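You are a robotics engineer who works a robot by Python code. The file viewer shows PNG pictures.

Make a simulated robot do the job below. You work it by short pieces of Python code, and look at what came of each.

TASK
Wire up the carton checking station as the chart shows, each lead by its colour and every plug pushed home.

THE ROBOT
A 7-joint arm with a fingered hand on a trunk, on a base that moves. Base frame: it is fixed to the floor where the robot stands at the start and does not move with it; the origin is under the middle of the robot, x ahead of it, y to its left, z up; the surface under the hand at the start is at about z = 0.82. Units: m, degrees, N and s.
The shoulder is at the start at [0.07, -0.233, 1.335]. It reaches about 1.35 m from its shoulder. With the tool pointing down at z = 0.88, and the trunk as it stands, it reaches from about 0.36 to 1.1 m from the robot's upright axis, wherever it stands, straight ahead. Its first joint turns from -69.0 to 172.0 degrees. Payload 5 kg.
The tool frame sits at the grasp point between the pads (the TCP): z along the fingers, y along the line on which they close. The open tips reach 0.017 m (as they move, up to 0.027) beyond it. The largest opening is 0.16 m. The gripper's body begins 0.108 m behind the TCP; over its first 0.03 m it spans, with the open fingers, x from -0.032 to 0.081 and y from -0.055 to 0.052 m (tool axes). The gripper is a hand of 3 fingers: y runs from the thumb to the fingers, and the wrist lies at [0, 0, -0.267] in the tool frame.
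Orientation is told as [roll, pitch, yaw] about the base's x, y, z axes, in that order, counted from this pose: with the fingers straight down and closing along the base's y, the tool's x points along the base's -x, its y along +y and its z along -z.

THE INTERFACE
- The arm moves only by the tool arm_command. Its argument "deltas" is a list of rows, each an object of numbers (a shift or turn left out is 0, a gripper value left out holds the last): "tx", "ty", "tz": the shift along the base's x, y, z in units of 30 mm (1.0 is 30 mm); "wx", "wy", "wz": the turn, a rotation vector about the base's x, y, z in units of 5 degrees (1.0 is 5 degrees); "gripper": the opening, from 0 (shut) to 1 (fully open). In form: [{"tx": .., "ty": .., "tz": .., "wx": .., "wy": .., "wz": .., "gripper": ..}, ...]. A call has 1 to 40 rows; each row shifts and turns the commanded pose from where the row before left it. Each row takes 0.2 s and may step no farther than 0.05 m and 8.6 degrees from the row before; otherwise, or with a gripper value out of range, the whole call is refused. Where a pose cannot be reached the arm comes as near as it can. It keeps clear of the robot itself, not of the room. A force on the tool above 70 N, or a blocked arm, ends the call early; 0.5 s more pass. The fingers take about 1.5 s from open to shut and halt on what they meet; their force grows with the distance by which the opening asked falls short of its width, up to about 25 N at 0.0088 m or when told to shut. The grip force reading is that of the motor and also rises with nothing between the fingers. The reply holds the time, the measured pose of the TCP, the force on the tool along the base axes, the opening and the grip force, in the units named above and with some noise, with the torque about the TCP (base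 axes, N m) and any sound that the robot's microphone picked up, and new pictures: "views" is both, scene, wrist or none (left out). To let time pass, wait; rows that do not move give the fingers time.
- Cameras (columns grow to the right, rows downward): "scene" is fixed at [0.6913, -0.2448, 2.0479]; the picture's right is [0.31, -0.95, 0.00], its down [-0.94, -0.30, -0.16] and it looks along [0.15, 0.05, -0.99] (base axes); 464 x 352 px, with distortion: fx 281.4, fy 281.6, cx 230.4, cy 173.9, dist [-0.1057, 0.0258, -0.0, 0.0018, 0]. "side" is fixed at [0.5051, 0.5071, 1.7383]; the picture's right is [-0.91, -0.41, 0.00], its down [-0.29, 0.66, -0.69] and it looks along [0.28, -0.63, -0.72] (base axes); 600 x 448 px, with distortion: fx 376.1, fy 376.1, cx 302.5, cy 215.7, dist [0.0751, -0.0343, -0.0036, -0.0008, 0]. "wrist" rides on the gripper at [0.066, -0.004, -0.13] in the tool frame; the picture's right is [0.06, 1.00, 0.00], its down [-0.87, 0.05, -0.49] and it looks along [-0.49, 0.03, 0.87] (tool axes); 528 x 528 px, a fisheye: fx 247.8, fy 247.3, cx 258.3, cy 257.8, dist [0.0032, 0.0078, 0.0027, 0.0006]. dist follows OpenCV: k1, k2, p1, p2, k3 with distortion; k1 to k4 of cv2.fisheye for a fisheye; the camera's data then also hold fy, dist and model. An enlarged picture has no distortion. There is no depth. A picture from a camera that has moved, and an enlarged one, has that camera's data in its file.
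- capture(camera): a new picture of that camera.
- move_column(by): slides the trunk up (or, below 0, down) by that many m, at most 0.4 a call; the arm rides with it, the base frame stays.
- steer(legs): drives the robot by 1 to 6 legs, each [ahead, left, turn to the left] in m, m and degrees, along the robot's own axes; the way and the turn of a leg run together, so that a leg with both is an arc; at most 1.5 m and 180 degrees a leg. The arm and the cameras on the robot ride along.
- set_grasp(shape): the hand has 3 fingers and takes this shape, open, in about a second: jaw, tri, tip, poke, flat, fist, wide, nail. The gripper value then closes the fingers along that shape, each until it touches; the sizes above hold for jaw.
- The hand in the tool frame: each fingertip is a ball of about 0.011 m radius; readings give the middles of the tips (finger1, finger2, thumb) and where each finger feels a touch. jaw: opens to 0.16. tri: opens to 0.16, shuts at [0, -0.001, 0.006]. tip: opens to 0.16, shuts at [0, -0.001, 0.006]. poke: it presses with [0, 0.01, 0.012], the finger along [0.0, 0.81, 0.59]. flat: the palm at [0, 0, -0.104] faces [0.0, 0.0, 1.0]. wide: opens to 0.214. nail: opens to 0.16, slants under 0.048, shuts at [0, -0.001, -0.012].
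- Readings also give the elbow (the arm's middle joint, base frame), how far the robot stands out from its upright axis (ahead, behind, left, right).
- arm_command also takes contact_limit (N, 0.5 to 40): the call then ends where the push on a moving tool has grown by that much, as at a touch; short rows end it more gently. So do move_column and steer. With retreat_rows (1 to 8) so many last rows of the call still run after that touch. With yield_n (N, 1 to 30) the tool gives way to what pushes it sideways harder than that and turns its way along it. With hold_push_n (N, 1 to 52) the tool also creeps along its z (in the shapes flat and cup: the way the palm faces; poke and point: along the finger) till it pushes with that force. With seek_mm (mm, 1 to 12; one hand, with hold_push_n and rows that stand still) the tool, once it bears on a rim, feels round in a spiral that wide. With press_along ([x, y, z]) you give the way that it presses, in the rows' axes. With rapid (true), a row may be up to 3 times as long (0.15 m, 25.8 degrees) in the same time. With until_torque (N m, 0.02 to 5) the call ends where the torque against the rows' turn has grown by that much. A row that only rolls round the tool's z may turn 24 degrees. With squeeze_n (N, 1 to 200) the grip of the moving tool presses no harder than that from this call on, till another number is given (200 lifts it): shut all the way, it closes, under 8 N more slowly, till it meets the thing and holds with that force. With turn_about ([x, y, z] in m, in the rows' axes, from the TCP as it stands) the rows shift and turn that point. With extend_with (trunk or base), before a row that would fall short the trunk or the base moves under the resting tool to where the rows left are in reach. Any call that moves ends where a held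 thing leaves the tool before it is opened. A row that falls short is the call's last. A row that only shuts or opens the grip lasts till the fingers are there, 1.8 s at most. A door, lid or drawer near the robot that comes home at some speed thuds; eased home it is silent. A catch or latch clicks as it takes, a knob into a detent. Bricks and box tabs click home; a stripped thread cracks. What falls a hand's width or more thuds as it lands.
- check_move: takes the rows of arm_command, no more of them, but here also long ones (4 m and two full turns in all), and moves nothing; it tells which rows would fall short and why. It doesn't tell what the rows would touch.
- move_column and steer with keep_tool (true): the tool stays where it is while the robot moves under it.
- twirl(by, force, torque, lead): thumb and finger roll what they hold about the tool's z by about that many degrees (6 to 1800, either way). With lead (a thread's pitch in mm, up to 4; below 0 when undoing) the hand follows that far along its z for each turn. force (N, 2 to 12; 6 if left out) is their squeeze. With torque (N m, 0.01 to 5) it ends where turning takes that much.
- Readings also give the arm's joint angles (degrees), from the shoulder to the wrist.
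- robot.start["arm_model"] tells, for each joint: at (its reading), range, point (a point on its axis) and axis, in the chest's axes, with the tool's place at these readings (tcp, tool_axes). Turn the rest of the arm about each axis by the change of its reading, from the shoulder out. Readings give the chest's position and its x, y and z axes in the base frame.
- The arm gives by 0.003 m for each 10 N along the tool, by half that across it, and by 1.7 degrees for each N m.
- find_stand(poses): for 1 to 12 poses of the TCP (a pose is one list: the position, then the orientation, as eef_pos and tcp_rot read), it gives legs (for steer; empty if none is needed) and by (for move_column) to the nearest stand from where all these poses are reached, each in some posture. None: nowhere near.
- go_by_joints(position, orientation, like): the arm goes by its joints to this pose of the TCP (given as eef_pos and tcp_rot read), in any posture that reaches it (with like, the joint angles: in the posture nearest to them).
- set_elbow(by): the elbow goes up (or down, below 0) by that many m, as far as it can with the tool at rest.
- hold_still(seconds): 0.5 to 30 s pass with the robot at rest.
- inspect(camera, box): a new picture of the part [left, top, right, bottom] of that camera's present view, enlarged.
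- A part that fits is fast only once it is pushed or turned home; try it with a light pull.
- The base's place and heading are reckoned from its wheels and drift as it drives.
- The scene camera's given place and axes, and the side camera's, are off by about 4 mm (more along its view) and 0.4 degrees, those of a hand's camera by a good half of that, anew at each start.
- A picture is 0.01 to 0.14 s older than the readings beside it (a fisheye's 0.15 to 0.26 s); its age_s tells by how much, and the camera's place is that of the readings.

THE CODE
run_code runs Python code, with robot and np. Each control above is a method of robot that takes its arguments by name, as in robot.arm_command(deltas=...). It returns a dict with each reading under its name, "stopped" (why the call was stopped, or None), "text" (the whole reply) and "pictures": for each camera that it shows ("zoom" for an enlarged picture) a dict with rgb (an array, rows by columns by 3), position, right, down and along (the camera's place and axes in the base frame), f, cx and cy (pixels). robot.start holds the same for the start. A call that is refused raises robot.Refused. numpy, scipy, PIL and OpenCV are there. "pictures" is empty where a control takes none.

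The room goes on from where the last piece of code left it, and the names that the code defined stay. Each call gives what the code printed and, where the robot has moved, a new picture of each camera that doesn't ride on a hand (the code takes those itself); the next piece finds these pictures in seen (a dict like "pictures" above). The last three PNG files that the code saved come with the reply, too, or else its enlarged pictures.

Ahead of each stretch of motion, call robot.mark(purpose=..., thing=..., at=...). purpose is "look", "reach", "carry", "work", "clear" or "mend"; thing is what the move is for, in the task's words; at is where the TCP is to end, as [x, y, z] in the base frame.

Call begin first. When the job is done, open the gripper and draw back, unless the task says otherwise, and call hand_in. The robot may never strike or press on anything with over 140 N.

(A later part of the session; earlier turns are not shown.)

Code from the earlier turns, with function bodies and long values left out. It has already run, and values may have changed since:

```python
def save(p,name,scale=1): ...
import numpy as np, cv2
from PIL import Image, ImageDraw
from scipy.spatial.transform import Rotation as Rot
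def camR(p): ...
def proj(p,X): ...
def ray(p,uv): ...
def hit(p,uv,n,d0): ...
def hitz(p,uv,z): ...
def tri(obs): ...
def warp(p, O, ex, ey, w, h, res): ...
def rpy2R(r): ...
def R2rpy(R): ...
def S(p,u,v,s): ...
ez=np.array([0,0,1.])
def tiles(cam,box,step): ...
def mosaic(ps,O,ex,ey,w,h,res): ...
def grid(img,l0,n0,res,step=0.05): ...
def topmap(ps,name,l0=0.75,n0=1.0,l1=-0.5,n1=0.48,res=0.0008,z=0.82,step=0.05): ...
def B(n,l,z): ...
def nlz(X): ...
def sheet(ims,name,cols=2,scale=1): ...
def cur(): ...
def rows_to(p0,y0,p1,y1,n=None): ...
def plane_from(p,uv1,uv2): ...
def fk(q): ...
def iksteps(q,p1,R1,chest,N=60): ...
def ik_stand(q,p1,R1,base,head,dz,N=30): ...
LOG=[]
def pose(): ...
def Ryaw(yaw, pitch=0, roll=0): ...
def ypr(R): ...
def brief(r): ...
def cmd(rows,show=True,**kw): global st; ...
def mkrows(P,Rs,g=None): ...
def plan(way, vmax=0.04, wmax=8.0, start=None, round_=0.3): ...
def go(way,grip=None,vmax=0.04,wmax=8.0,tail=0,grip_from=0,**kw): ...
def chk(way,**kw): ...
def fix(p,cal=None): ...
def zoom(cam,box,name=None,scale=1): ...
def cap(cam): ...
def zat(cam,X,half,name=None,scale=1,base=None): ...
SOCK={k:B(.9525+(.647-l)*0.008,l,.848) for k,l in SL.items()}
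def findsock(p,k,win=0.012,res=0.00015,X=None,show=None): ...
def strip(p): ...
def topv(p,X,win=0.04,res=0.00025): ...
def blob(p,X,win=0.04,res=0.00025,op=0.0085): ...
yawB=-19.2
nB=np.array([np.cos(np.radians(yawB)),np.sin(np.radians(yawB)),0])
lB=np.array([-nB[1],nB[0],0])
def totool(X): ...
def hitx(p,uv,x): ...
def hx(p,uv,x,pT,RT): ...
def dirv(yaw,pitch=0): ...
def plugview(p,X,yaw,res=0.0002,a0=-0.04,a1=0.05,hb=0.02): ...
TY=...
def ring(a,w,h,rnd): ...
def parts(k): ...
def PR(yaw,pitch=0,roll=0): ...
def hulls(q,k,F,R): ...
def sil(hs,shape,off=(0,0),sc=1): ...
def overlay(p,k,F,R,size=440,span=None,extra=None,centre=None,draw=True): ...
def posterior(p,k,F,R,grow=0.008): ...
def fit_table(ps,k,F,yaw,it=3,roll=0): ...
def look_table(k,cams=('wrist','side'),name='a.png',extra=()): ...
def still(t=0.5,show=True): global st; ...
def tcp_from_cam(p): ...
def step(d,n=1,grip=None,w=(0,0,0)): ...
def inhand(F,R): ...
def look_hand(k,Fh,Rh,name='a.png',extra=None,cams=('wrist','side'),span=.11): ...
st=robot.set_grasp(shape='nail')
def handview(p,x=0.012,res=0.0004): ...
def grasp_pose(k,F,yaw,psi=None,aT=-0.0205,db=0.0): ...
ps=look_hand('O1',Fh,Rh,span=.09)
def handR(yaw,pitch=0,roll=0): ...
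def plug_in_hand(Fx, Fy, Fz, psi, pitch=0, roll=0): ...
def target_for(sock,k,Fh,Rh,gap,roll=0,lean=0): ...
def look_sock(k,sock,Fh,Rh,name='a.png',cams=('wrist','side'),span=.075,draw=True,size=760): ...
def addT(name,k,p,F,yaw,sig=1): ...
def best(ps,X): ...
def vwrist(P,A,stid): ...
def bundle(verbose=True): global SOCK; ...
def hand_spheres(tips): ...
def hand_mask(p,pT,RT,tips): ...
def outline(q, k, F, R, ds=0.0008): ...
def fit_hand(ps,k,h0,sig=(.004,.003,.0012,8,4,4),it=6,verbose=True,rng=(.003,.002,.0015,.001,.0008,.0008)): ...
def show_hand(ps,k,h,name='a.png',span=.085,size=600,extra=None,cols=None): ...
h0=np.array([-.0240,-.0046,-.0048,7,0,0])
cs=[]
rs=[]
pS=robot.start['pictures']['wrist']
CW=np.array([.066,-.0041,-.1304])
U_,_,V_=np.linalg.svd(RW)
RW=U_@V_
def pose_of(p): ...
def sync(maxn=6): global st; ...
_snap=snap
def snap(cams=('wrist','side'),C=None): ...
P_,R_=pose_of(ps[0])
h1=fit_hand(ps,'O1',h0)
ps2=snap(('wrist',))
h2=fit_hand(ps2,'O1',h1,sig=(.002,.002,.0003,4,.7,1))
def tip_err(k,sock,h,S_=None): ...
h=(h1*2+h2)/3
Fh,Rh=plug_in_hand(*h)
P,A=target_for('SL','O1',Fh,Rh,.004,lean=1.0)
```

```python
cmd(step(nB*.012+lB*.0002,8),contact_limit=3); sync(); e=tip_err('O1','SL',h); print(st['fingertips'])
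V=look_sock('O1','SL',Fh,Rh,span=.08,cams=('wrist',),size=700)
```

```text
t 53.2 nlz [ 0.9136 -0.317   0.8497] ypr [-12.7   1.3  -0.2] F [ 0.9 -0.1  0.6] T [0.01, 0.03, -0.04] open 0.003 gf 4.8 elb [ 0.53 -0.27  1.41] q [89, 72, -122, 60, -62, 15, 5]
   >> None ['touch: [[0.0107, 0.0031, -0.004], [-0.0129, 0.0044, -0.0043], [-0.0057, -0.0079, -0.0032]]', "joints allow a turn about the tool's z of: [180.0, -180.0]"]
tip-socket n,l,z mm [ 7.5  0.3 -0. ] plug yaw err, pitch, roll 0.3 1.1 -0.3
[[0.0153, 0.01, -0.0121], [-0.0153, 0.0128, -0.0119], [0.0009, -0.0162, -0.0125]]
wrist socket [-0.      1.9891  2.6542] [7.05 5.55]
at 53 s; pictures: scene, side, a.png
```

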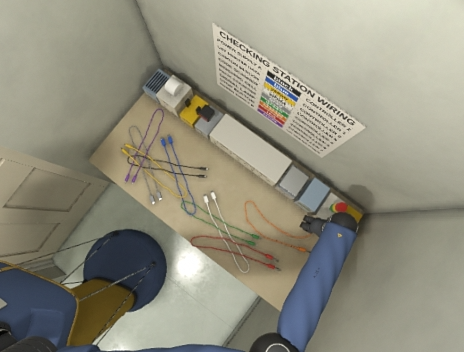

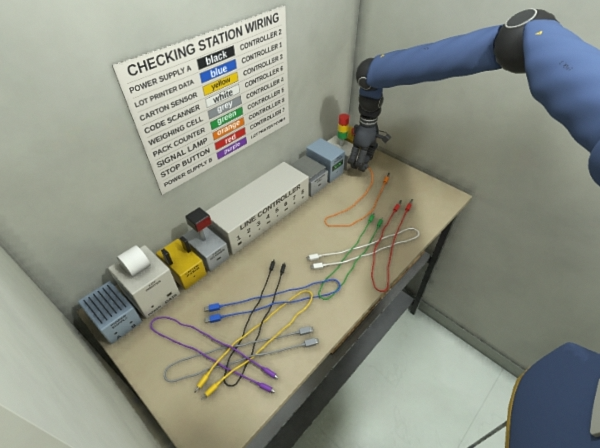

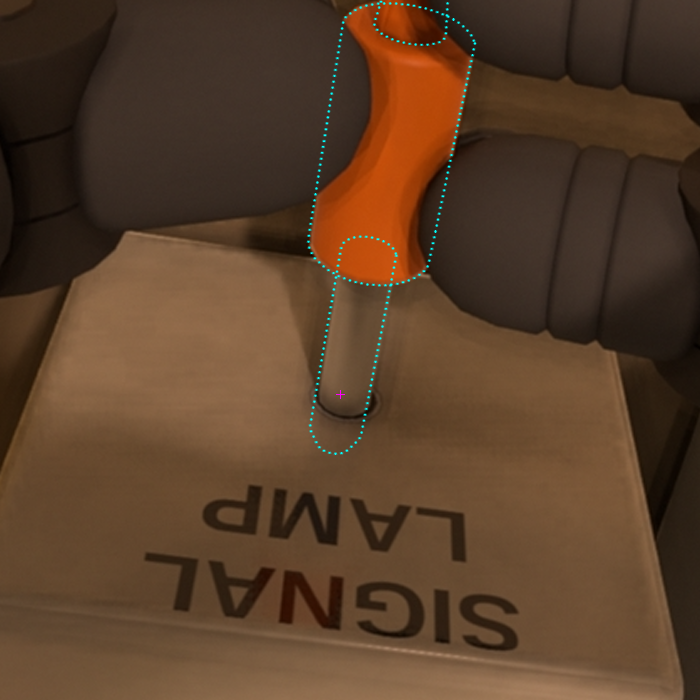

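```python
cmd(step(nB*.014,7)+step(nB*.010,10),contact_limit=4); sync(); e=tip_err('O1','SL',h); print(st['fingertips'])
V=look_sock('O1','SL',Fh,Rh,span=.09,cams=('wrist','side'),size=700)
```

```text
t 54.9 nlz [ 0.9208 -0.3179  0.8494] ypr [-12.7   1.3  -0.2] F [-0.5  1.1 -1. ] T [-0.01, 0.04, 0.0] open 0.0025 gf 5.5 elb [ 0.53 -0.26  1.41] q [89, 71, -122, 59, -62, 16, 4]
   >> stopped in row 6: the force on the tool changed by as much as was asked; the commanded pose now lies on the row's line, as far along as the tool got ['touch: [[0.0108, 0.0029, -0.0032], [-0.0119, 0.0049, -0.004], [-0.0054, -0.0081, -0.003]]', "joints allow a turn about the tool's z of: [180.0, -180.0]", "stopped in row 6: the force on the tool changed by as much as was asked; the commanded pose now lies on the row's line, as far along as the tool got"]
tip-socket n,l,z mm [12.9 -0.8  0.1] plug yaw err, pitch, roll 0.3 1.1 -0.2
[[0.0155, 0.0109, -0.0113], [-0.0153, 0.0128, -0.0119], [0.0009, -0.0162, -0.0125]]
wrist socket [-0.     -1.2801  0.8628] [7.8 8.7]
at 55 s; pictures: scene, side, a.png
```

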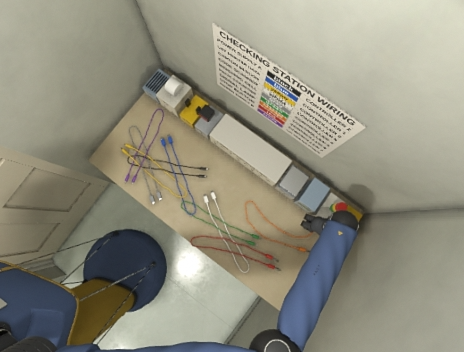

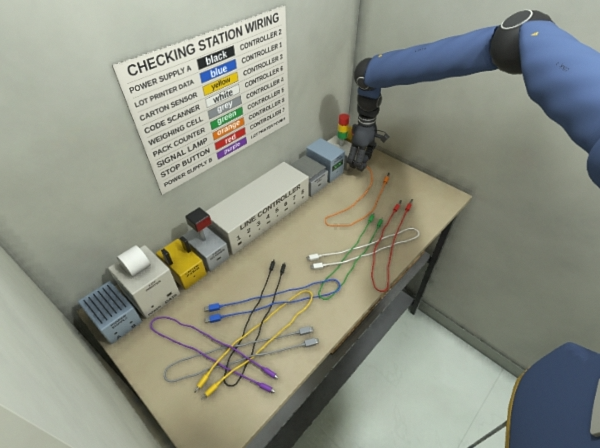

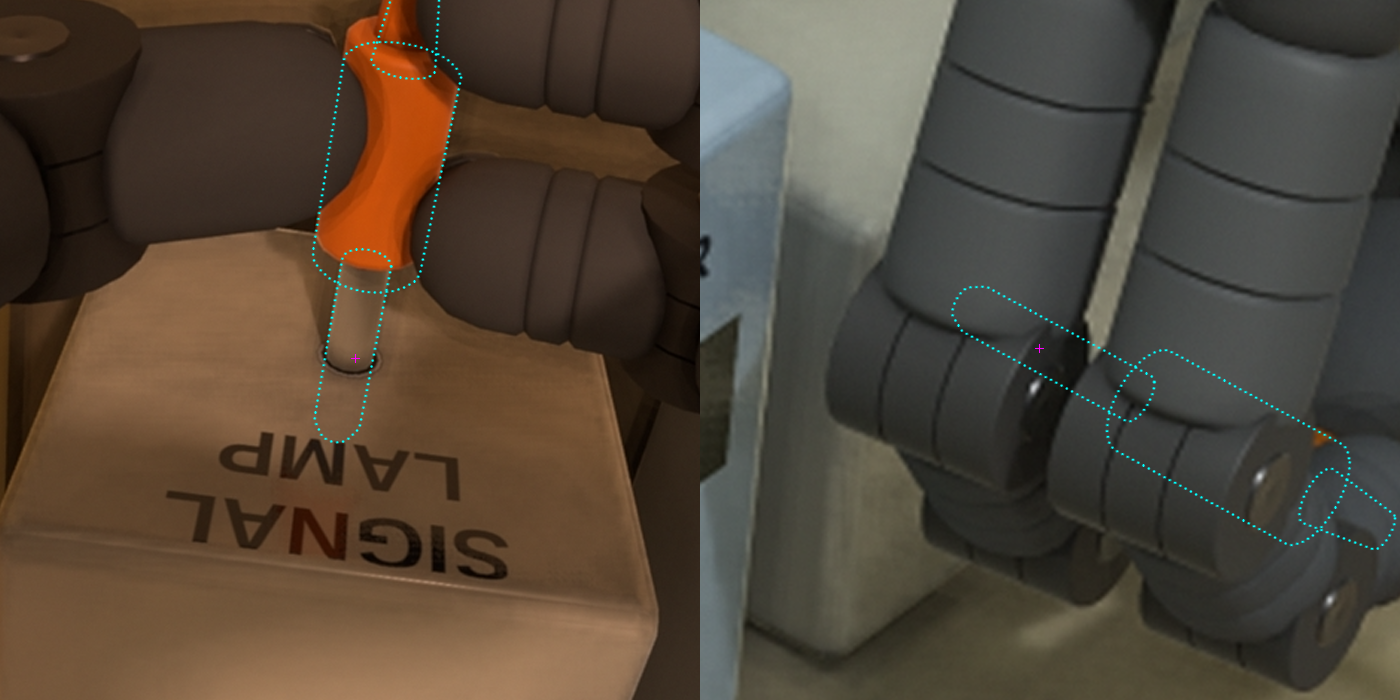

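```python
cmd([dict(gripper=0.0),{},{},{}],squeeze_n=22); print(st['fingertips'])
pp=snap(('wrist',)); hh=h.copy(); hh[0]+=.003; hh=fit_hand(pp,'O1',hh,sig=(.002,.002,.0005,4,1.5,1)); tip_err('O1','SL',hh)
show_hand(pp,'O1',hh,size=700)
```

```text
t 55.7 nlz [ 0.9207 -0.3183  0.8496] ypr [-12.8   1.3  -0.2] F [-0.9  0.   0.2] T [-0.04, -0.02, -0.05] open 0.0015 gf 22.1 elb [ 0.53 -0.26  1.41] q [89, 71, -122, 59, -62, 16, 4]
   >> None ['mean force: [-0.85, 0.25, -0.34]', 'touch: [[0.0107, 0.0028, -0.0027], [-0.0109, 0.0052, -0.0016], [-0.0062, -0.0083, -0.002]]', "joints allow a turn about the tool's z of: [180.0, -180.0]"]
[[0.0143, 0.0104, -0.0108], [-0.0153, 0.0128, -0.0119], [-0.0001, -0.0162, -0.0116]]
hand fit F [-22.   -3.3  -3.4] psi,pitch,roll [5.2 8.4 0. ] tip [-49.6  -5.8  -7.5] +- [0.4 0.1 0.5] [0.3 1.2 0. ]
tip-socket n,l,z mm [ 9.8 -0.5  3.3] plug yaw err, pitch, roll 1.3 7.2 -0.2
at 56 s; pictures: scene, side, a.png
```

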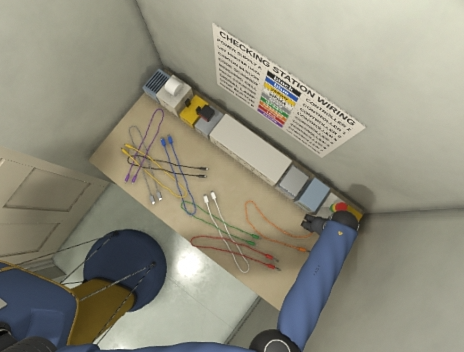

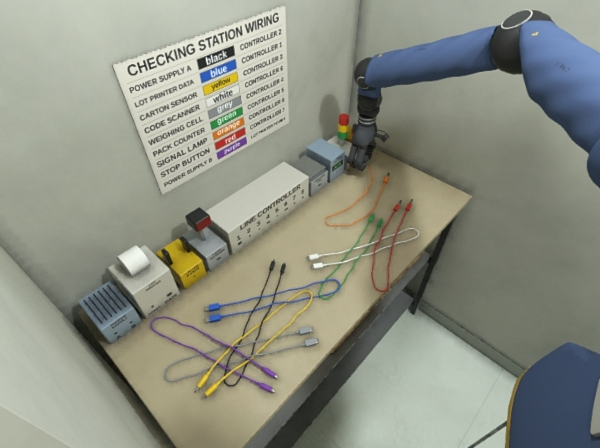

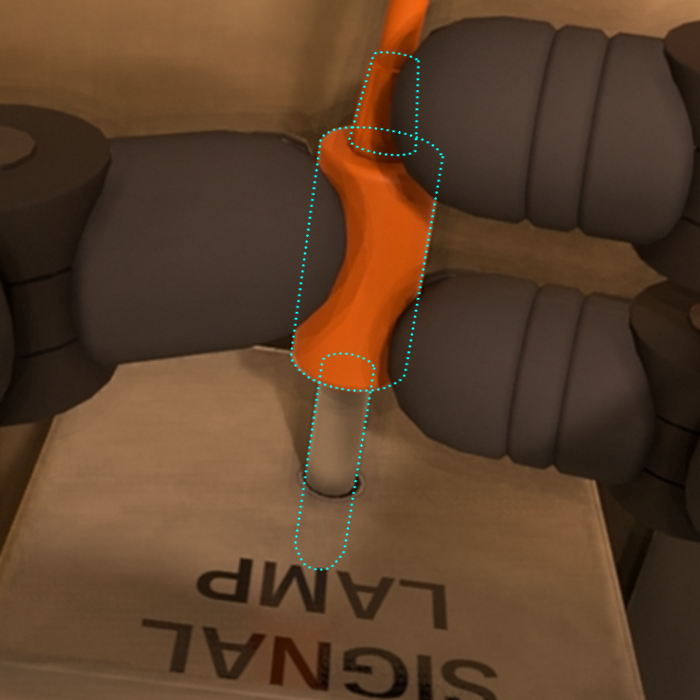

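```python
h=np.array([-.0218,-.0034,-.003,5.5,2.2,0]); Fh,Rh=plug_in_hand(*h)
cmd(step(nB*.008+lB*.0004,5)+[{},{}],contact_limit=12); sync(); e=tip_err('O1','SL',h); print(st['fingertips'])
V=look_sock('O1','SL',Fh,Rh,span=.09,cams=('wrist',),size=700)
```

```text
t 57.3 nlz [ 0.9264 -0.3188  0.8483] ypr [-13.1   1.2   0.2] F [-8.   1.1 -0.2] T [-0.01, -0.03, -0.08] open 0.001 gf 22.1 elb [ 0.54 -0.25  1.4 ] q [88, 70, -122, 57, -61, 17, 4]
   >> None ['mean force: [-7.68, 4.22, 0.11]', 'touch: [[0.0101, 0.0027, -0.0025], [-0.0111, 0.0045, -0.0034], [-0.0051, -0.0076, -0.003]]', "joints allow a turn about the tool's z of: [180.0, -180.0]"]
tip-socket n,l,z mm [17.3 -2.   0.7] plug yaw err, pitch, roll 0.6 1.0 0.1
[[0.0143, 0.0104, -0.0108], [-0.0153, 0.0128, -0.0119], [-0.0004, -0.0144, -0.012]]
wrist socket [-0.      0.5052  4.2897] [7.05 5.1 ]
at 57 s; pictures: scene, side, a.png
```

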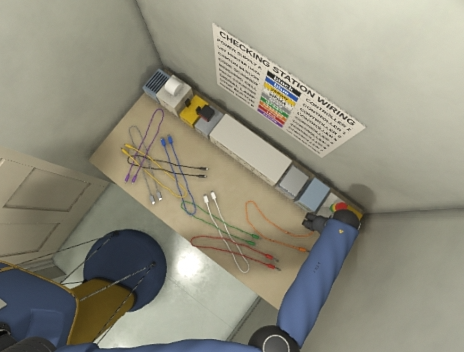

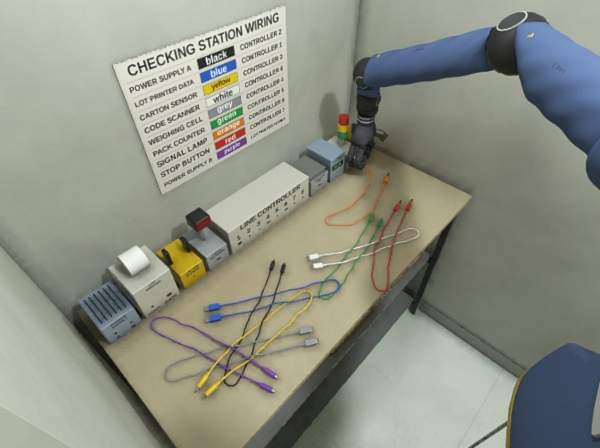

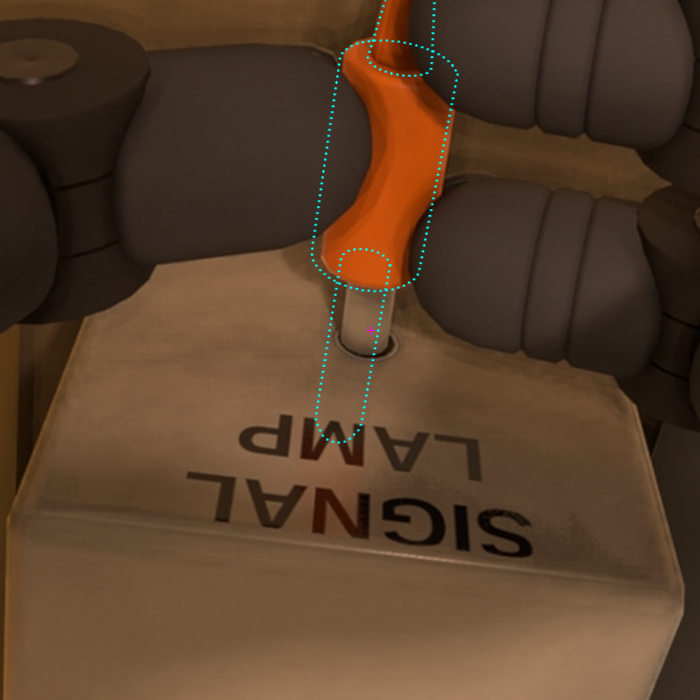

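```python
cmd(step(nB*.011+lB*.0012,8)+[{},{}],contact_limit=12); sync(); e=tip_err('O1','SL',h); print(st['fingertips'])
V=look_sock('O1','SL',Fh,Rh,span=.09,cams=('wrist',),size=700)
```

```text
t 59.5 nlz [ 0.9353 -0.3176  0.8492] ypr [-13.2   1.2   0.1] F [-10.9   0.2  -0.5] T [0.02, 0.03, -0.17] open 0.0009 gf 22.8 elb [ 0.55 -0.25  1.4 ] q [88, 69, -122, 55, -62, 18, 4]
   >> None ['mean force: [-11.25, 3.58, -1.45]', 'touch: [[0.0114, 0.0033, -0.0033], [-0.0113, 0.0049, -0.0028], [-0.0052, -0.0081, -0.0027]]', "joints allow a turn about the tool's z of: [180.0, -180.0]"]
tip-socket n,l,z mm [25.6 -1.2 -0.2] plug yaw err, pitch, roll 0.4 0.9 0.0
[[0.0155, 0.0107, -0.011], [-0.0153, 0.0128, -0.0119], [-0.0004, -0.0144, -0.012]]
at 60 s; pictures: scene, side, a.png
```

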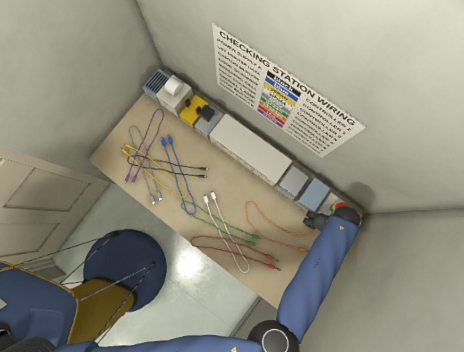

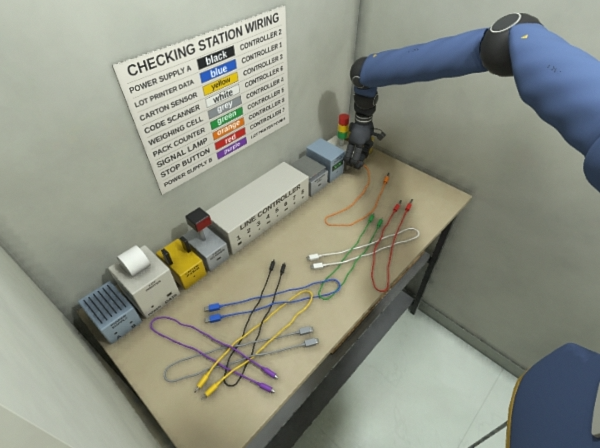

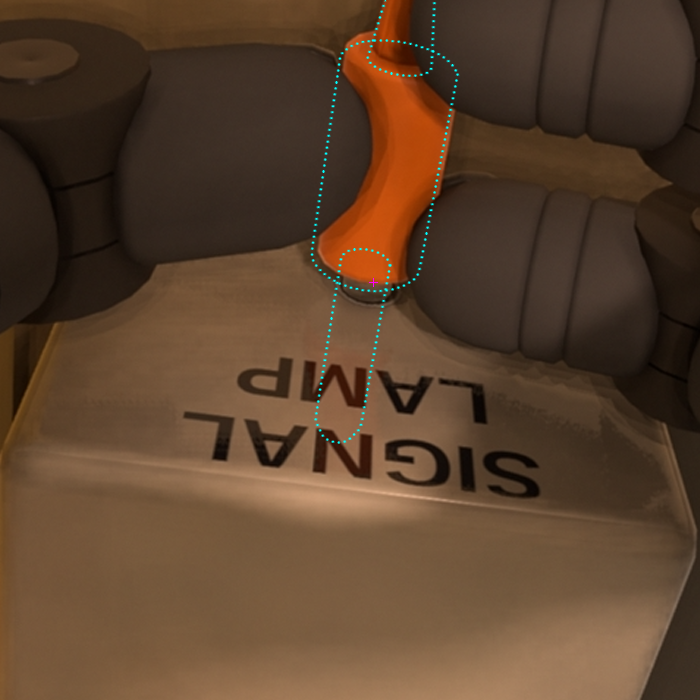

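```python
cmd(step(-nB*.002,1)+[dict(gripper=0.0),{}],squeeze_n=1.5); 
cmd(step(-nB*.005,3)+[{}]); sync(); print(nlz(pose()[0]),st['fingertips'])
cmd([dict(gripper=0.0),{},{}],squeeze_n=22); sync()
V=look_sock('O1','SL',Fh,Rh,span=.09,cams=('wrist',),size=700)
```

```text
t 60.6 nlz [ 0.9357 -0.3167  0.8489] ypr [-13.    1.2   0. ] F [-5.5  0.1 -0.3] T [0.02, -0.01, -0.01] open 0.0019 gf 2.1 elb [ 0.55 -0.25  1.4 ] q [88, 69, -122, 55, -62, 18, 4]
   >> None ['mean force: [-6.47, 0.89, -0.37]', 'touch: [[0.0104, 0.0035, -0.0034], [-0.0137, 0.0042, -0.0045], [-0.0046, -0.0075, -0.0032]]', "joints allow a turn about the tool's z of: [180.0, -180.0]"]
t 61.8 nlz [ 0.934  -0.317   0.8493] ypr [-13.    1.    0.2] F [ 2.6 -1.  -2.1] T [0.04, 0.01, 0.0] open 0.0027 gf 1.4 elb [ 0.55 -0.25  1.4 ] q [88, 70, -122, 56, -62, 17, 4]
   >> None ['touch: [[0.0129, 0.004, -0.0021], [-0.0106, 0.0039, -0.0037], [-0.0052, -0.0075, -0.0024]]', "joints allow a turn about the tool's z of: [180.0, -180.0]"]
[ 0.9343 -0.3157  0.8505] [[0.0155, 0.0107, -0.011], [-0.0153, 0.0128, -0.0119], [-0.0001, -0.0161, -0.0119]]
t 62.7 nlz [ 0.9338 -0.3173  0.8494] ypr [-13.1   1.    0. ] F [ 1.9 -1.4 -0.9] T [0.0, -0.02, -0.1] open 0.0011 gf 21.6 elb [ 0.55 -0.25  1.4 ] q [88, 70, -122, 56, -62, 17, 4]
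   >> None ['mean force: [1.93, -1.77, -0.53]', 'touch: [[0.0103, 0.0027, -0.0019], [-0.0099, 0.0041, -0.0023], [-0.0063, -0.0077, -0.0007]]', "joints allow a turn about the tool's z of: [180.0, -180.0]"]
at 63 s; pictures: scene, side, a.png
```

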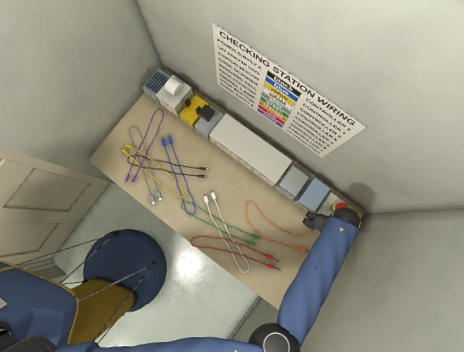

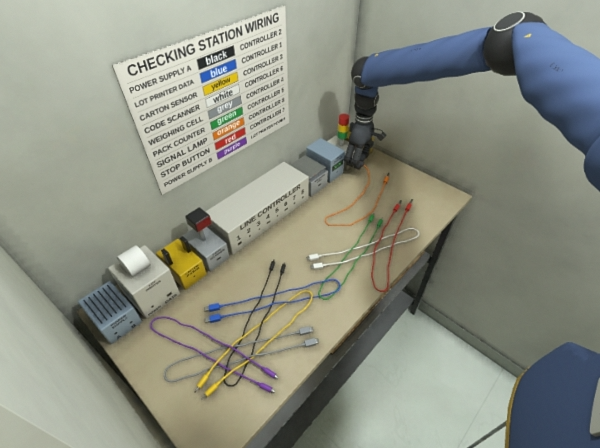

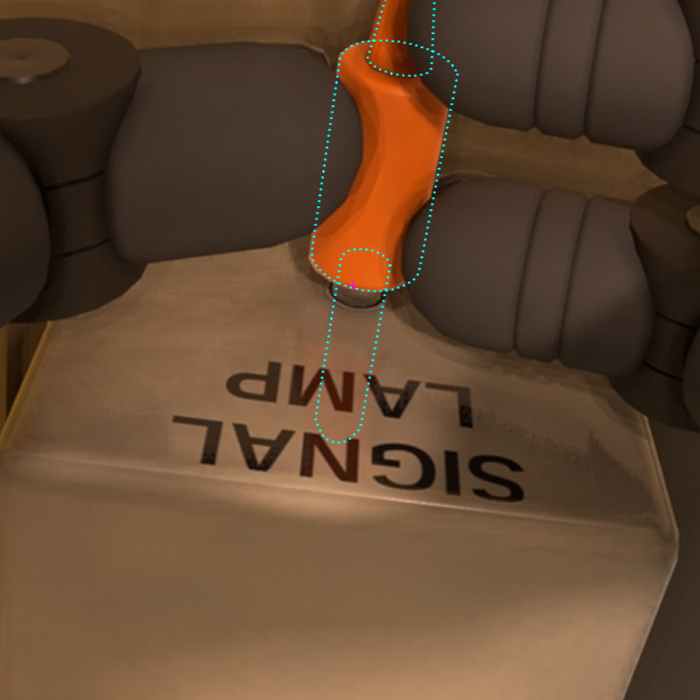

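```python
cmd([dict(gripper=0.013/0.16)]+step(-nB*.002,1)+[{},{}]); sync(); print(nlz(pose()[0]),st['fingertips'])
V=look_sock('O1','SL',Fh,Rh,span=.09,cams=('wrist',),size=700)
```

```text
t 64.8 nlz [ 0.9315 -0.317   0.8497] ypr [-12.9   1.1   0.1] F [0. 0. 0.] T [-0.01, 0.01, -0.01] open 0.0131 gf 0.0 elb [ 0.54 -0.26  1.4 ] q [88, 70, -122, 57, -62, 17, 4]
   >> None ['mean force: [-0.46, -0.04, 0.31]', "joints allow a turn about the tool's z of: [180.0, -180.0]"]
[ 0.9319 -0.3168  0.8496] [[0.0153, 0.0164, -0.011], [-0.0158, 0.0176, -0.0114], [0.0003, -0.0187, -0.0141]]
wrist socket [-0.     -2.2904  1.7879] [10.2  7.8]
at 65 s; pictures: scene, side, a.png
```

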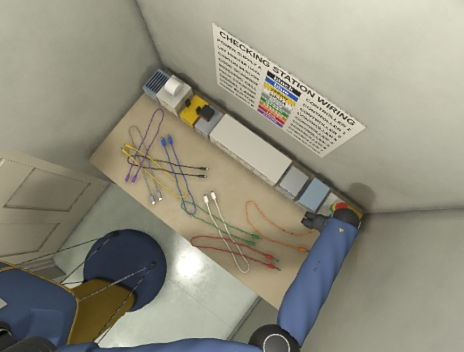

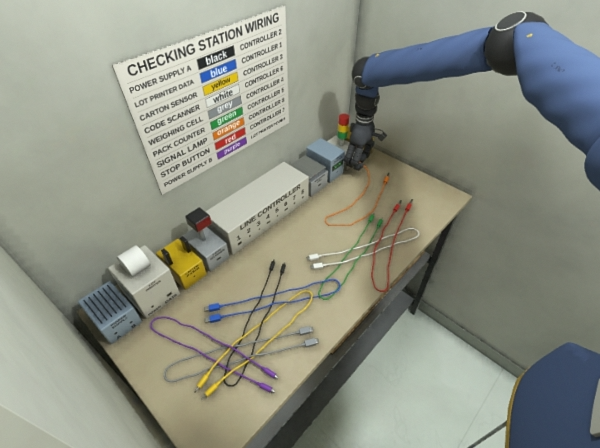

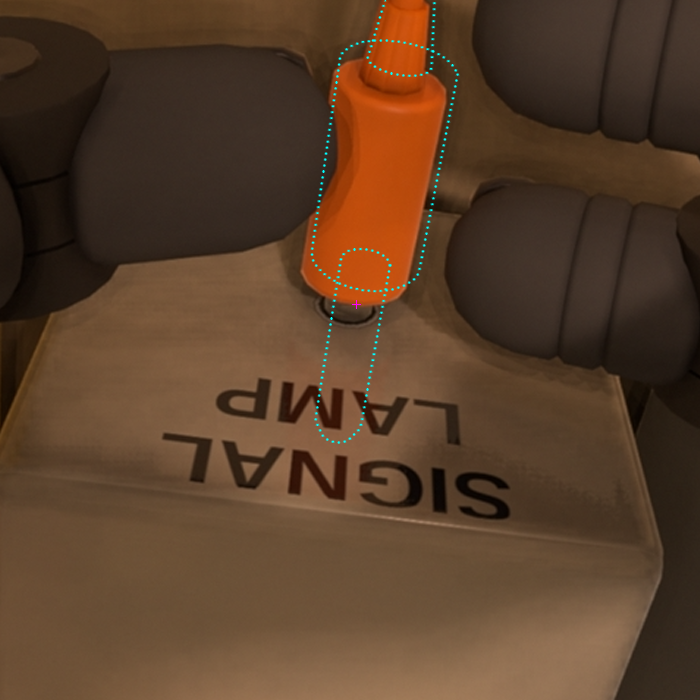

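```python
cmd(step(-nB*.0025-lB*.0007,2)+[{},dict(gripper=0.0),{},{}],squeeze_n=22); sync(); print(nlz(pose()[0]),st['fingertips'])
cmd(step(nB*.012,10)+[{},{}],contact_limit=18); sync(); print(nlz(pose()[0]),st['fingertips'])
h=np.array([-.026,-.0034,-.003,5.5,2.2,0]); Fh,Rh=plug_in_hand(*h); tip_err('O1','SL',h)
V=look_sock('O1','SL',Fh,Rh,span=.09,cams=('wrist',),size=700)
```

```text
t 66.9 nlz [ 0.9288 -0.3175  0.8501] ypr [-13.    1.1   0.1] F [ 0.5 -1.   1.3] T [-0.01, -0.04, -0.07] open 0.0023 gf 22.1 elb [ 0.54 -0.26  1.4 ] q [88, 70, -121, 57, -62, 16, 4]
   >> None ['mean force: [0.09, -0.38, 0.84]', 'touch: [[0.0088, 0.0028, -0.0019], [-0.0088, 0.0049, -0.0018], [-0.0074, -0.0091, -0.0004]]', "joints allow a turn about the tool's z of: [180.0, -180.0]"]
[ 0.9282 -0.3168  0.8492] [[0.0148, 0.0098, -0.0128], [-0.0154, 0.0111, -0.0104], [-0.0003, -0.0156, -0.0118]]
t 69.5 nlz [ 0.9353 -0.3177  0.8488] ypr [-13.2   1.3   0.1] F [-10.9   0.9  -0.1] T [0.0, 0.0, -0.09] open 0.0018 gf 21.7 elb [ 0.55 -0.25  1.4 ] q [87, 69, -121, 55, -62, 18, 3]
   >> None ['mean force: [-10.35, 5.05, -0.09]', 'touch: [[0.0083, 0.0032, -0.002], [-0.0097, 0.0029, -0.002], [-0.0059, -0.0081, -0.0027]]', "joints allow a turn about the tool's z of: [180.0, -180.0]"]
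[ 0.9376 -0.3166  0.8491] [[0.0148, 0.0098, -0.0128], [-0.0154, 0.0111, -0.0104], [-0.0003, -0.0156, -0.0118]]
tip-socket n,l,z mm [31.4  1.1 -0.5] plug yaw err, pitch, roll 0.5 1.0 -0.0
at 70 s; pictures: scene, side, a.png
```

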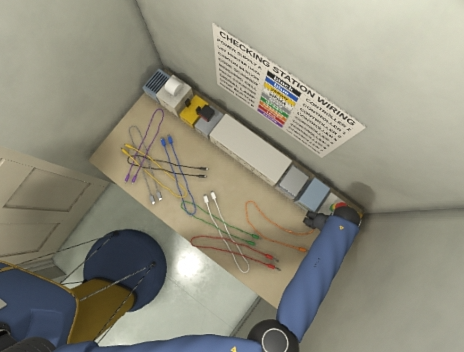

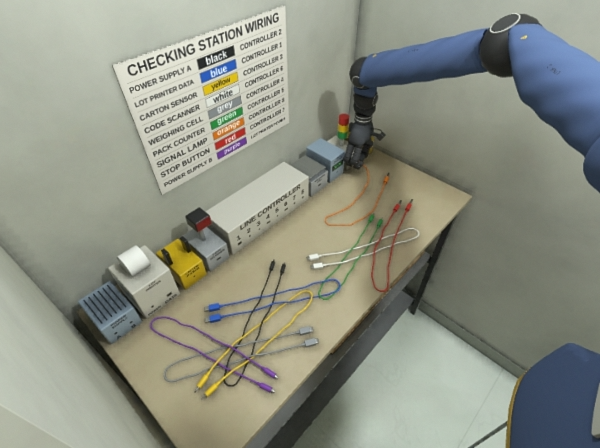

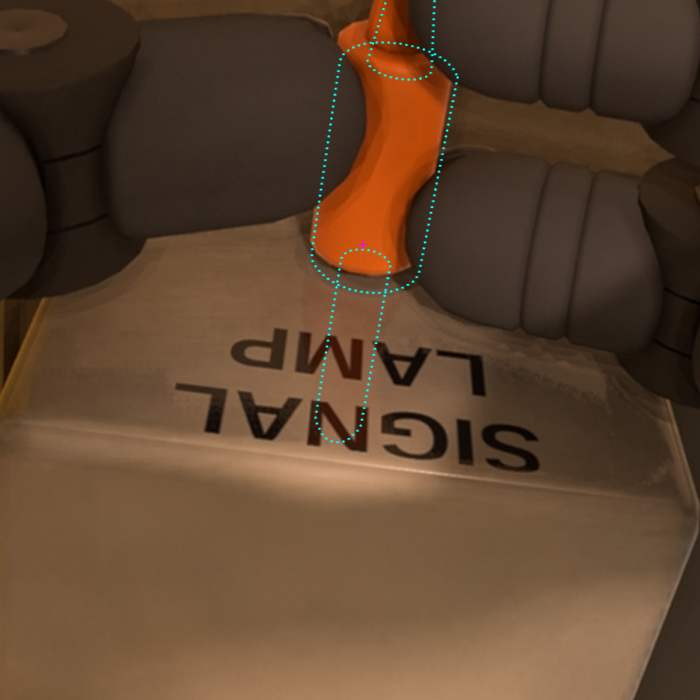

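```python
for i in range(2):
    still(); p=cap('wrist'); P_,R_=pose_of(p); print(nlz(P_),ypr(R_))
```

```text
t 70.0 nlz [ 0.9353 -0.3176  0.8489] ypr [-13.2   1.3   0.1] F [-10.4   1.    0.4] T [0.02, 0.0, -0.13] open 0.0018 gf 22.4 elb [ 0.55 -0.25  1.4 ] q [87, 69, -121, 55, -62, 18, 3]
   >> None ['mean force: [-9.96, 4.64, 0.24]', 'touch: [[0.009, 0.0031, -0.0011], [-0.0103, 0.0033, -0.0027], [-0.0057, -0.0077, -0.0031]]']
   tips [[0.0148, 0.0098, -0.0128], [-0.0154, 0.0111, -0.0104], [-0.0003, -0.0156, -0.0118]]
[ 0.9376 -0.3166  0.8491] [-13.1517   1.2198   0.0737]
t 70.5 nlz [ 0.9353 -0.3177  0.8489] ypr [-13.2   1.3   0.1] F [-10.1   0.5   1.2] T [-0.01, 0.03, -0.13] open 0.0018 gf 22.2 elb [ 0.55 -0.25  1.4 ] q [87, 69, -121, 55, -62, 18, 3]
   >> None ['mean force: [-10.47, 4.34, 0.19]', 'touch: [[0.0092, 0.0034, -0.0022], [-0.0106, 0.0051, -0.0023], [-0.0058, -0.0077, -0.0024]]']
   tips [[0.0148, 0.0098, -0.0128], [-0.0154, 0.0111, -0.0104], [-0.0003, -0.0156, -0.0118]]
[ 0.9376 -0.3166  0.8491] [-13.1569   1.2203   0.0779]
at 71 s; pictures: scene, side
```

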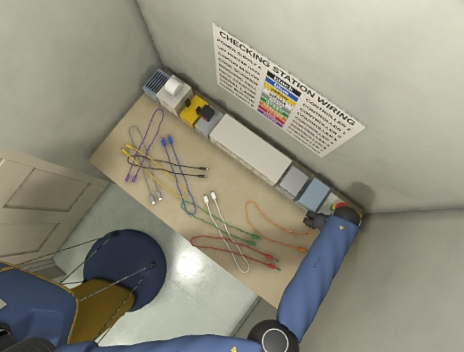

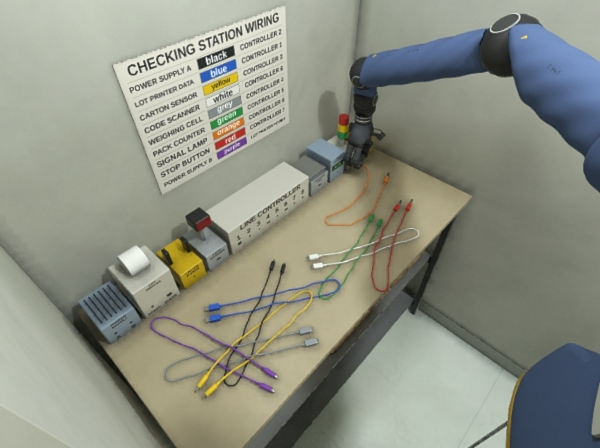

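```python
import os,glob
fs=sorted(glob.glob('*zoom*.png'),key=os.path.getmtime); print(len(fs),fs[-5:]); im=Image.open(fs[-1]); print(im.info)
```

```text
0 []
Traceback (most recent call last):
  File "code56", line 3, in <module>
    fs=sorted(glob.glob('*zoom*.png'),key=os.path.getmtime); print(len(fs),fs[-5:]); im=Image.open(fs[-1]); print(im.info)
                                                                                                   ~~^^^^
IndexError: list index out of range
at 71 s; pictures: none, as the robot has not moved
```

```python
def with_pose(p,P,R):
    q=dict(p); q['position']=P+R@CW; r=RW@R.T; q['right'],q['down'],q['along']=r; return q
LL=[L[2] for L in LOG if L]
def rd(t): 
    r=min(LL,key=lambda r:abs(r['t']-t)); return np.array(r['eef_pos']),rpy2R(r['tcp_rot'])
ims={}
for nm,p,t in (('a',ps2[0],48.7),('b',pp[0],55.7),('c',V['wrist']['p'],69.5)):
    P_,R_=pose_of(p); print(nm,nlz(P_-rd(t)[0])*1000)
    for src,q in (('pic',p),('read',with_pose(p,*rd(t)))):
        ims[nm,src]=warp(fix(q),SOCK['SL']+lB*.025+ez*.04,-lB,-ez,500,320,.0001)
def shift(a,b):
    g=[cv2.GaussianBlur(x[...,0].astype(np.float32),(0,0),2) for x in (a,b)]; g=[x/cv2.GaussianBlur(x,(0,0),30) for x in g]
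    r=cv2.matchTemplate(g[1],g[0][45:-45,45:-45],cv2.TM_CCOEFF_NORMED); _,m,_,loc=cv2.minMaxLoc(r); return (np.array(loc)-45)*.1,round(m,2)
for src in ('pic','read'): print(src,[shift(ims['a',src],ims[n,src]) for n in 'bc'])
sheet([ims[n,s] for s in ('pic','read') for n in 'abc'],'a.png',cols=3)
```

```text
a [-0.0047 -0.2039 -0.1703]
b [-0.5181 -0.0968 -0.1384]
c [2.264  1.1002 0.3177]
pic [(array([0.5, 0.8]), 0.53), (array([-0.4, -2.2]), 0.47)]
read [(array([0.6, 0.2]), 0.54), (array([0.8, 0.9]), 0.51)]
at 71 s; pictures: a.png
```

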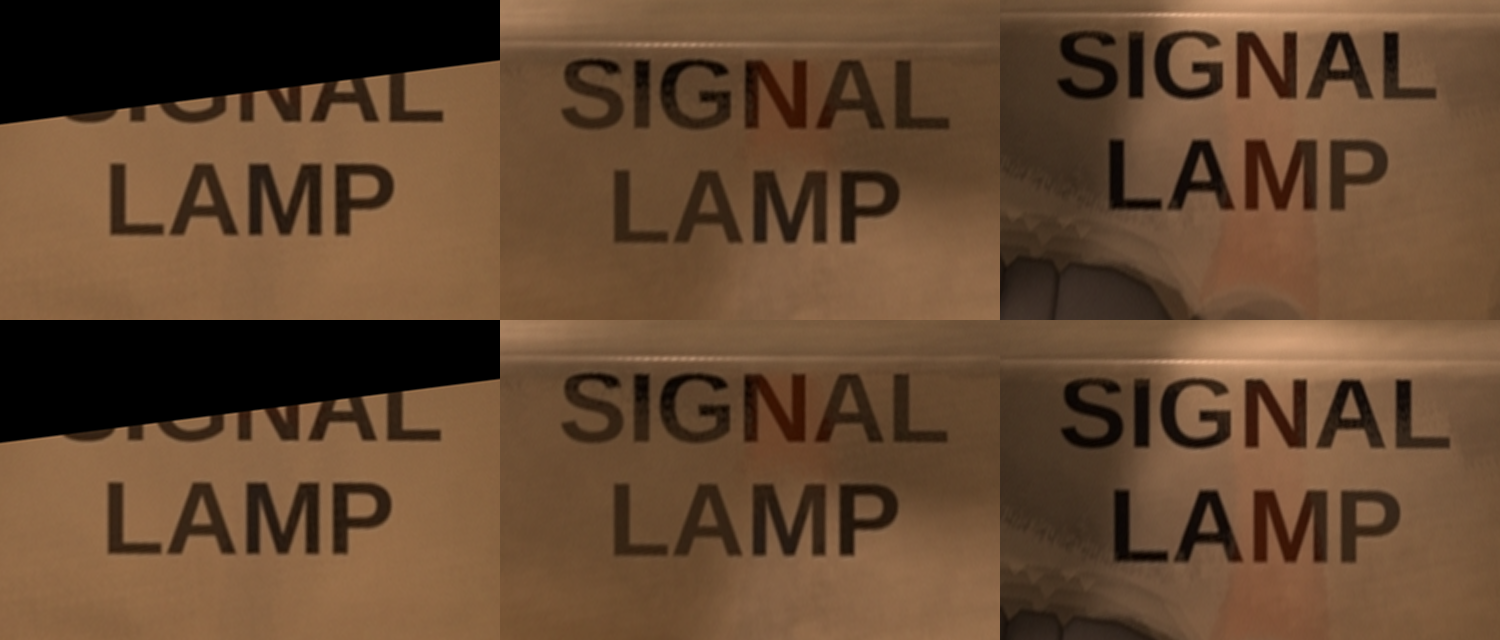

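```python
def sync():
    global st
    p=cap('wrist'); P,R=pose_of(p)
    if 'raw' not in st:
        st=dict(st); st['raw']=np.array(st['eef_pos']); st['eef_pos']=(0.55*st['raw']+0.45*P).tolist(); st['tcp_rot']=R2rpy(R).tolist()
    return p
cmd(step(-nB*.0065,4)+[{},{},{}])
cmd([dict(gripper=0.016/0.16)]+[{}]); sync()
pp=snap(('wrist',)); p=pp[0]; P_,R_=pose_of(p); p['pT'],p['RT']=P_,R_
save(p,'a.png',2)
```

```text
t 72.0 nlz [ 0.9363 -0.3179  0.8491] ypr [-13.1   1.1   0.2] F [ 3.2  0.2 -0.1] T [0.02, 0.07, -0.12] open 0.0014 gf 21.7 elb [ 0.55 -0.25  1.4 ] q [88, 70, -121, 56, -62, 17, 4]
   >> None ['mean force: [2.46, -1.17, 0.05]', 'touch: [[0.0078, 0.0027, -0.0024], [-0.0101, 0.0038, -0.0017], [-0.0054, -0.0084, -0.0016]]', "joints allow a turn about the tool's z of: [180.0, -180.0]"]
t 73.4 nlz [ 0.9343 -0.3174  0.8508] ypr [-13.    1.1   0. ] F [-0.8  0.5  0. ] T [0.0, 0.0, -0.01] open 0.0159 gf 0.0 elb [ 0.55 -0.25  1.4 ] q [88, 70, -121, 56, -62, 17, 3]
   >> None ['mean force: [0.96, -0.11, -1.33]', "joints allow a turn about the tool's z of: [180.0, -180.0]"]
at 73 s; pictures: scene, side, a.png
```

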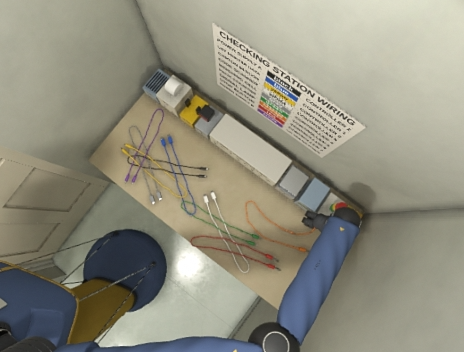

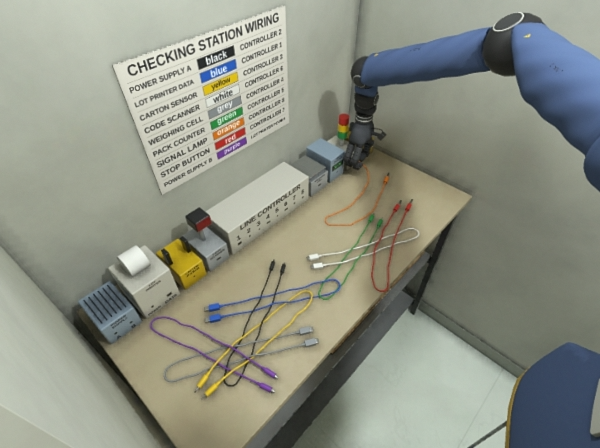

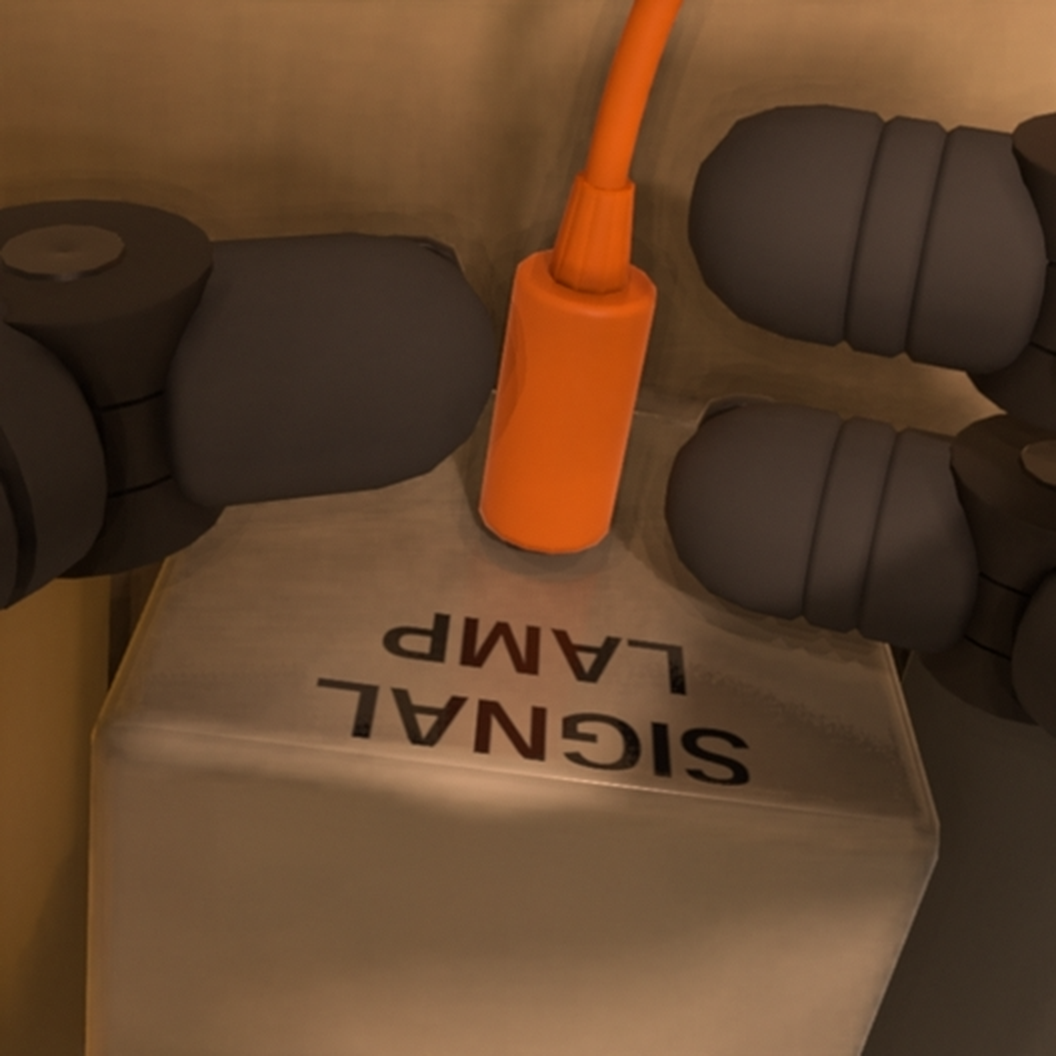

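```python
def face(p,S_,hw=.025,up=.04,dn=.012,res=.0001):
    return warp(fix(p),S_+lB*hw+ez*up,-lB,-ez,int(round(2*hw/res)),int(round((up+dn)/res)),res)
def nrm(x):
    g=cv2.GaussianBlur(x.astype(np.float32).mean(2),(0,0),2); return g/(cv2.GaussianBlur(g,(0,0),30)+1)
def relocate(pref,Sref,p,rows=(.012,.026),hw=.018):
    a=nrm(face(pref,Sref)); b=nrm(face(p,Sref)); y0,y1=int((.04-rows[1])/1e-4),int((.04-rows[0])/1e-4); x0,x1=int((.025-hw)/1e-4),int((.025+hw)/1e-4)
    r=cv2.matchTemplate(b[max(0,y0-60):y1+60],a[y0:y1,x0:x1],cv2.TM_CCOEFF_NORMED); _,m,_,loc=cv2.minMaxLoc(r)
    dx,dy=loc[0]-x0,loc[1]+max(0,y0-60)-y0
    return Sref-dx*1e-4*lB-dy*1e-4*ez,m
def seat(p,k,Sp,name='b.png'):
    # gap between the plug body and the face, from where the body's front top edge falls on the face
    im=face(p,Sp); q=fix(p); t=TY[k[0]]
    col=cv2.GaussianBlur(cv2.cvtColor(im,cv2.COLOR_RGB2LAB).astype(np.float32),(0,0),1.5)[:,235:265].mean(1)
    g=np.linalg.norm(np.gradient(col,axis=0),axis=1); y0=int((.04-t['h']/2-.002)/1e-4); y1=int((.04-t['h']/2+.009)/1e-4); j=y0+g[y0:y1].argmax()
    zapp=.04-j*1e-4; v=Sp+ez*t['h']/2-q['position']; tn=(v@nB)/-v[2]
    gap=(t['h']/2-.0004-zapp)*tn
    im=im.copy(); cv2.line(im,(200,j),(300,j),(0,255,0)); 
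    print('gap mm',round(gap*1000,1))
    sheet([im,overlay(p,k,Sp,PR(yawB),size=520,span=.075,centre=Sp-nB*.012)],name); return gap
f=findsock(ps2[0],'SL'); Sp,m=relocate(ps2[0],f['X'],p); print(nlz(Sp-SOCK['SL'])*1000,m)
seat(p,'O1',Sp)
```

```text
[-0.      0.4212  0.5187] 0.977252721786499
gap mm 1.9
at 73 s; pictures: b.png
```

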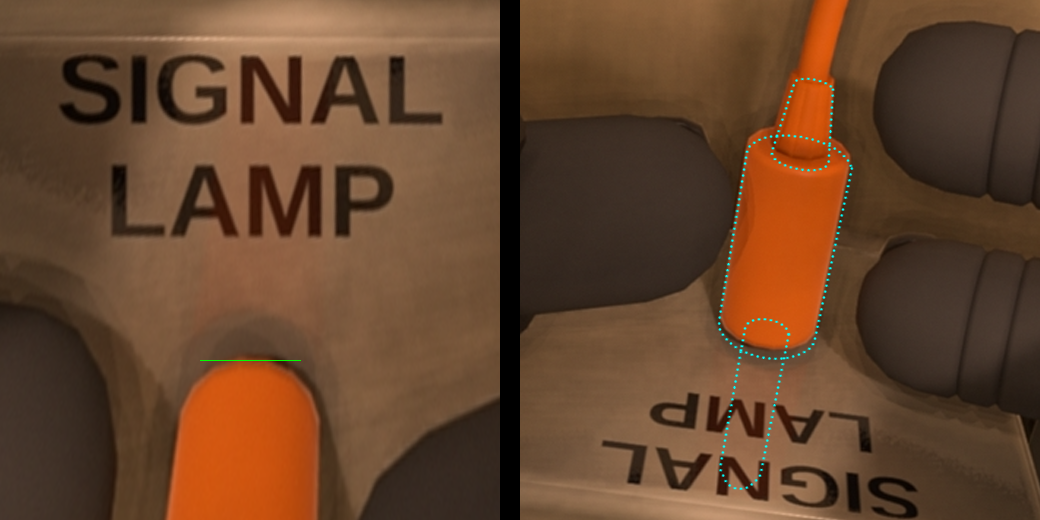

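```python
REF={'SL':(ps2[0],f['X'])}
cmd(step(-nB*.0125,3)+[dict(gripper=0.0),{},{}],squeeze_n=22); sync(); print(nlz(pose()[0]),st['fingertips'])
p=snap(('wrist',))[0]; save(p,'a.png',1.3)
cmd(step(nB*.006,6)+[{},{}],contact_limit=20); sync(); print(nlz(pose()[0]),st['fingertips'])
p=snap(('wrist',))[0]; Sp,m=relocate(*REF['SL'],p); print(nlz(Sp-SOCK['SL'])*1000,m); seat(p,'O1',Sp)
```

```text
t 75.9 nlz [ 0.9225 -0.3178  0.8501] ypr [-13.1   1.1  -0. ] F [-0.  -0.9  0.5] T [0.02, -0.03, -0.08] open 0.0 gf 22.0 elb [ 0.54 -0.26  1.4 ] q [88, 71, -121, 58, -62, 16, 4]
   >> None ['mean force: [-0.91, 0.39, 0.53]', 'touch: [-, [-0.0106, 0.0054, -0.0018], [-0.0073, -0.0056, -0.0011]]', "joints allow a turn about the tool's z of: [180.0, -180.0]"]
[ 0.9228 -0.3177  0.8505] [[0.0146, 0.0033, -0.0126], [-0.0152, 0.0124, -0.0109], [0.0002, -0.0141, -0.0135]]
t 77.7 nlz [ 0.9231 -0.3188  0.8506] ypr [-13.    1.1   0.1] F [-9.7 -0.2  0.5] T [-0.04, -0.06, -0.02] open 0.0 gf 21.9 elb [ 0.54 -0.26  1.4 ] q [88, 71, -121, 58, -62, 16, 4]
   >> None ['mean force: [-9.44, 3.06, 1.16]', 'touch: [-, [-0.0104, 0.0053, -0.0011], [-0.0071, -0.005, -0.0011]]', "joints allow a turn about the tool's z of: [180.0, -180.0]", 'heard: snap']
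[ 0.9232 -0.3187  0.8504] [[0.0146, 0.0033, -0.0126], [-0.0152, 0.0124, -0.0109], [-0.0001, -0.0126, -0.0125]]
[-0.     -0.8788  0.3187] 0.9746907949447632
gap mm 0.9
at 78 s; pictures: scene, side, a.png, b.png
```

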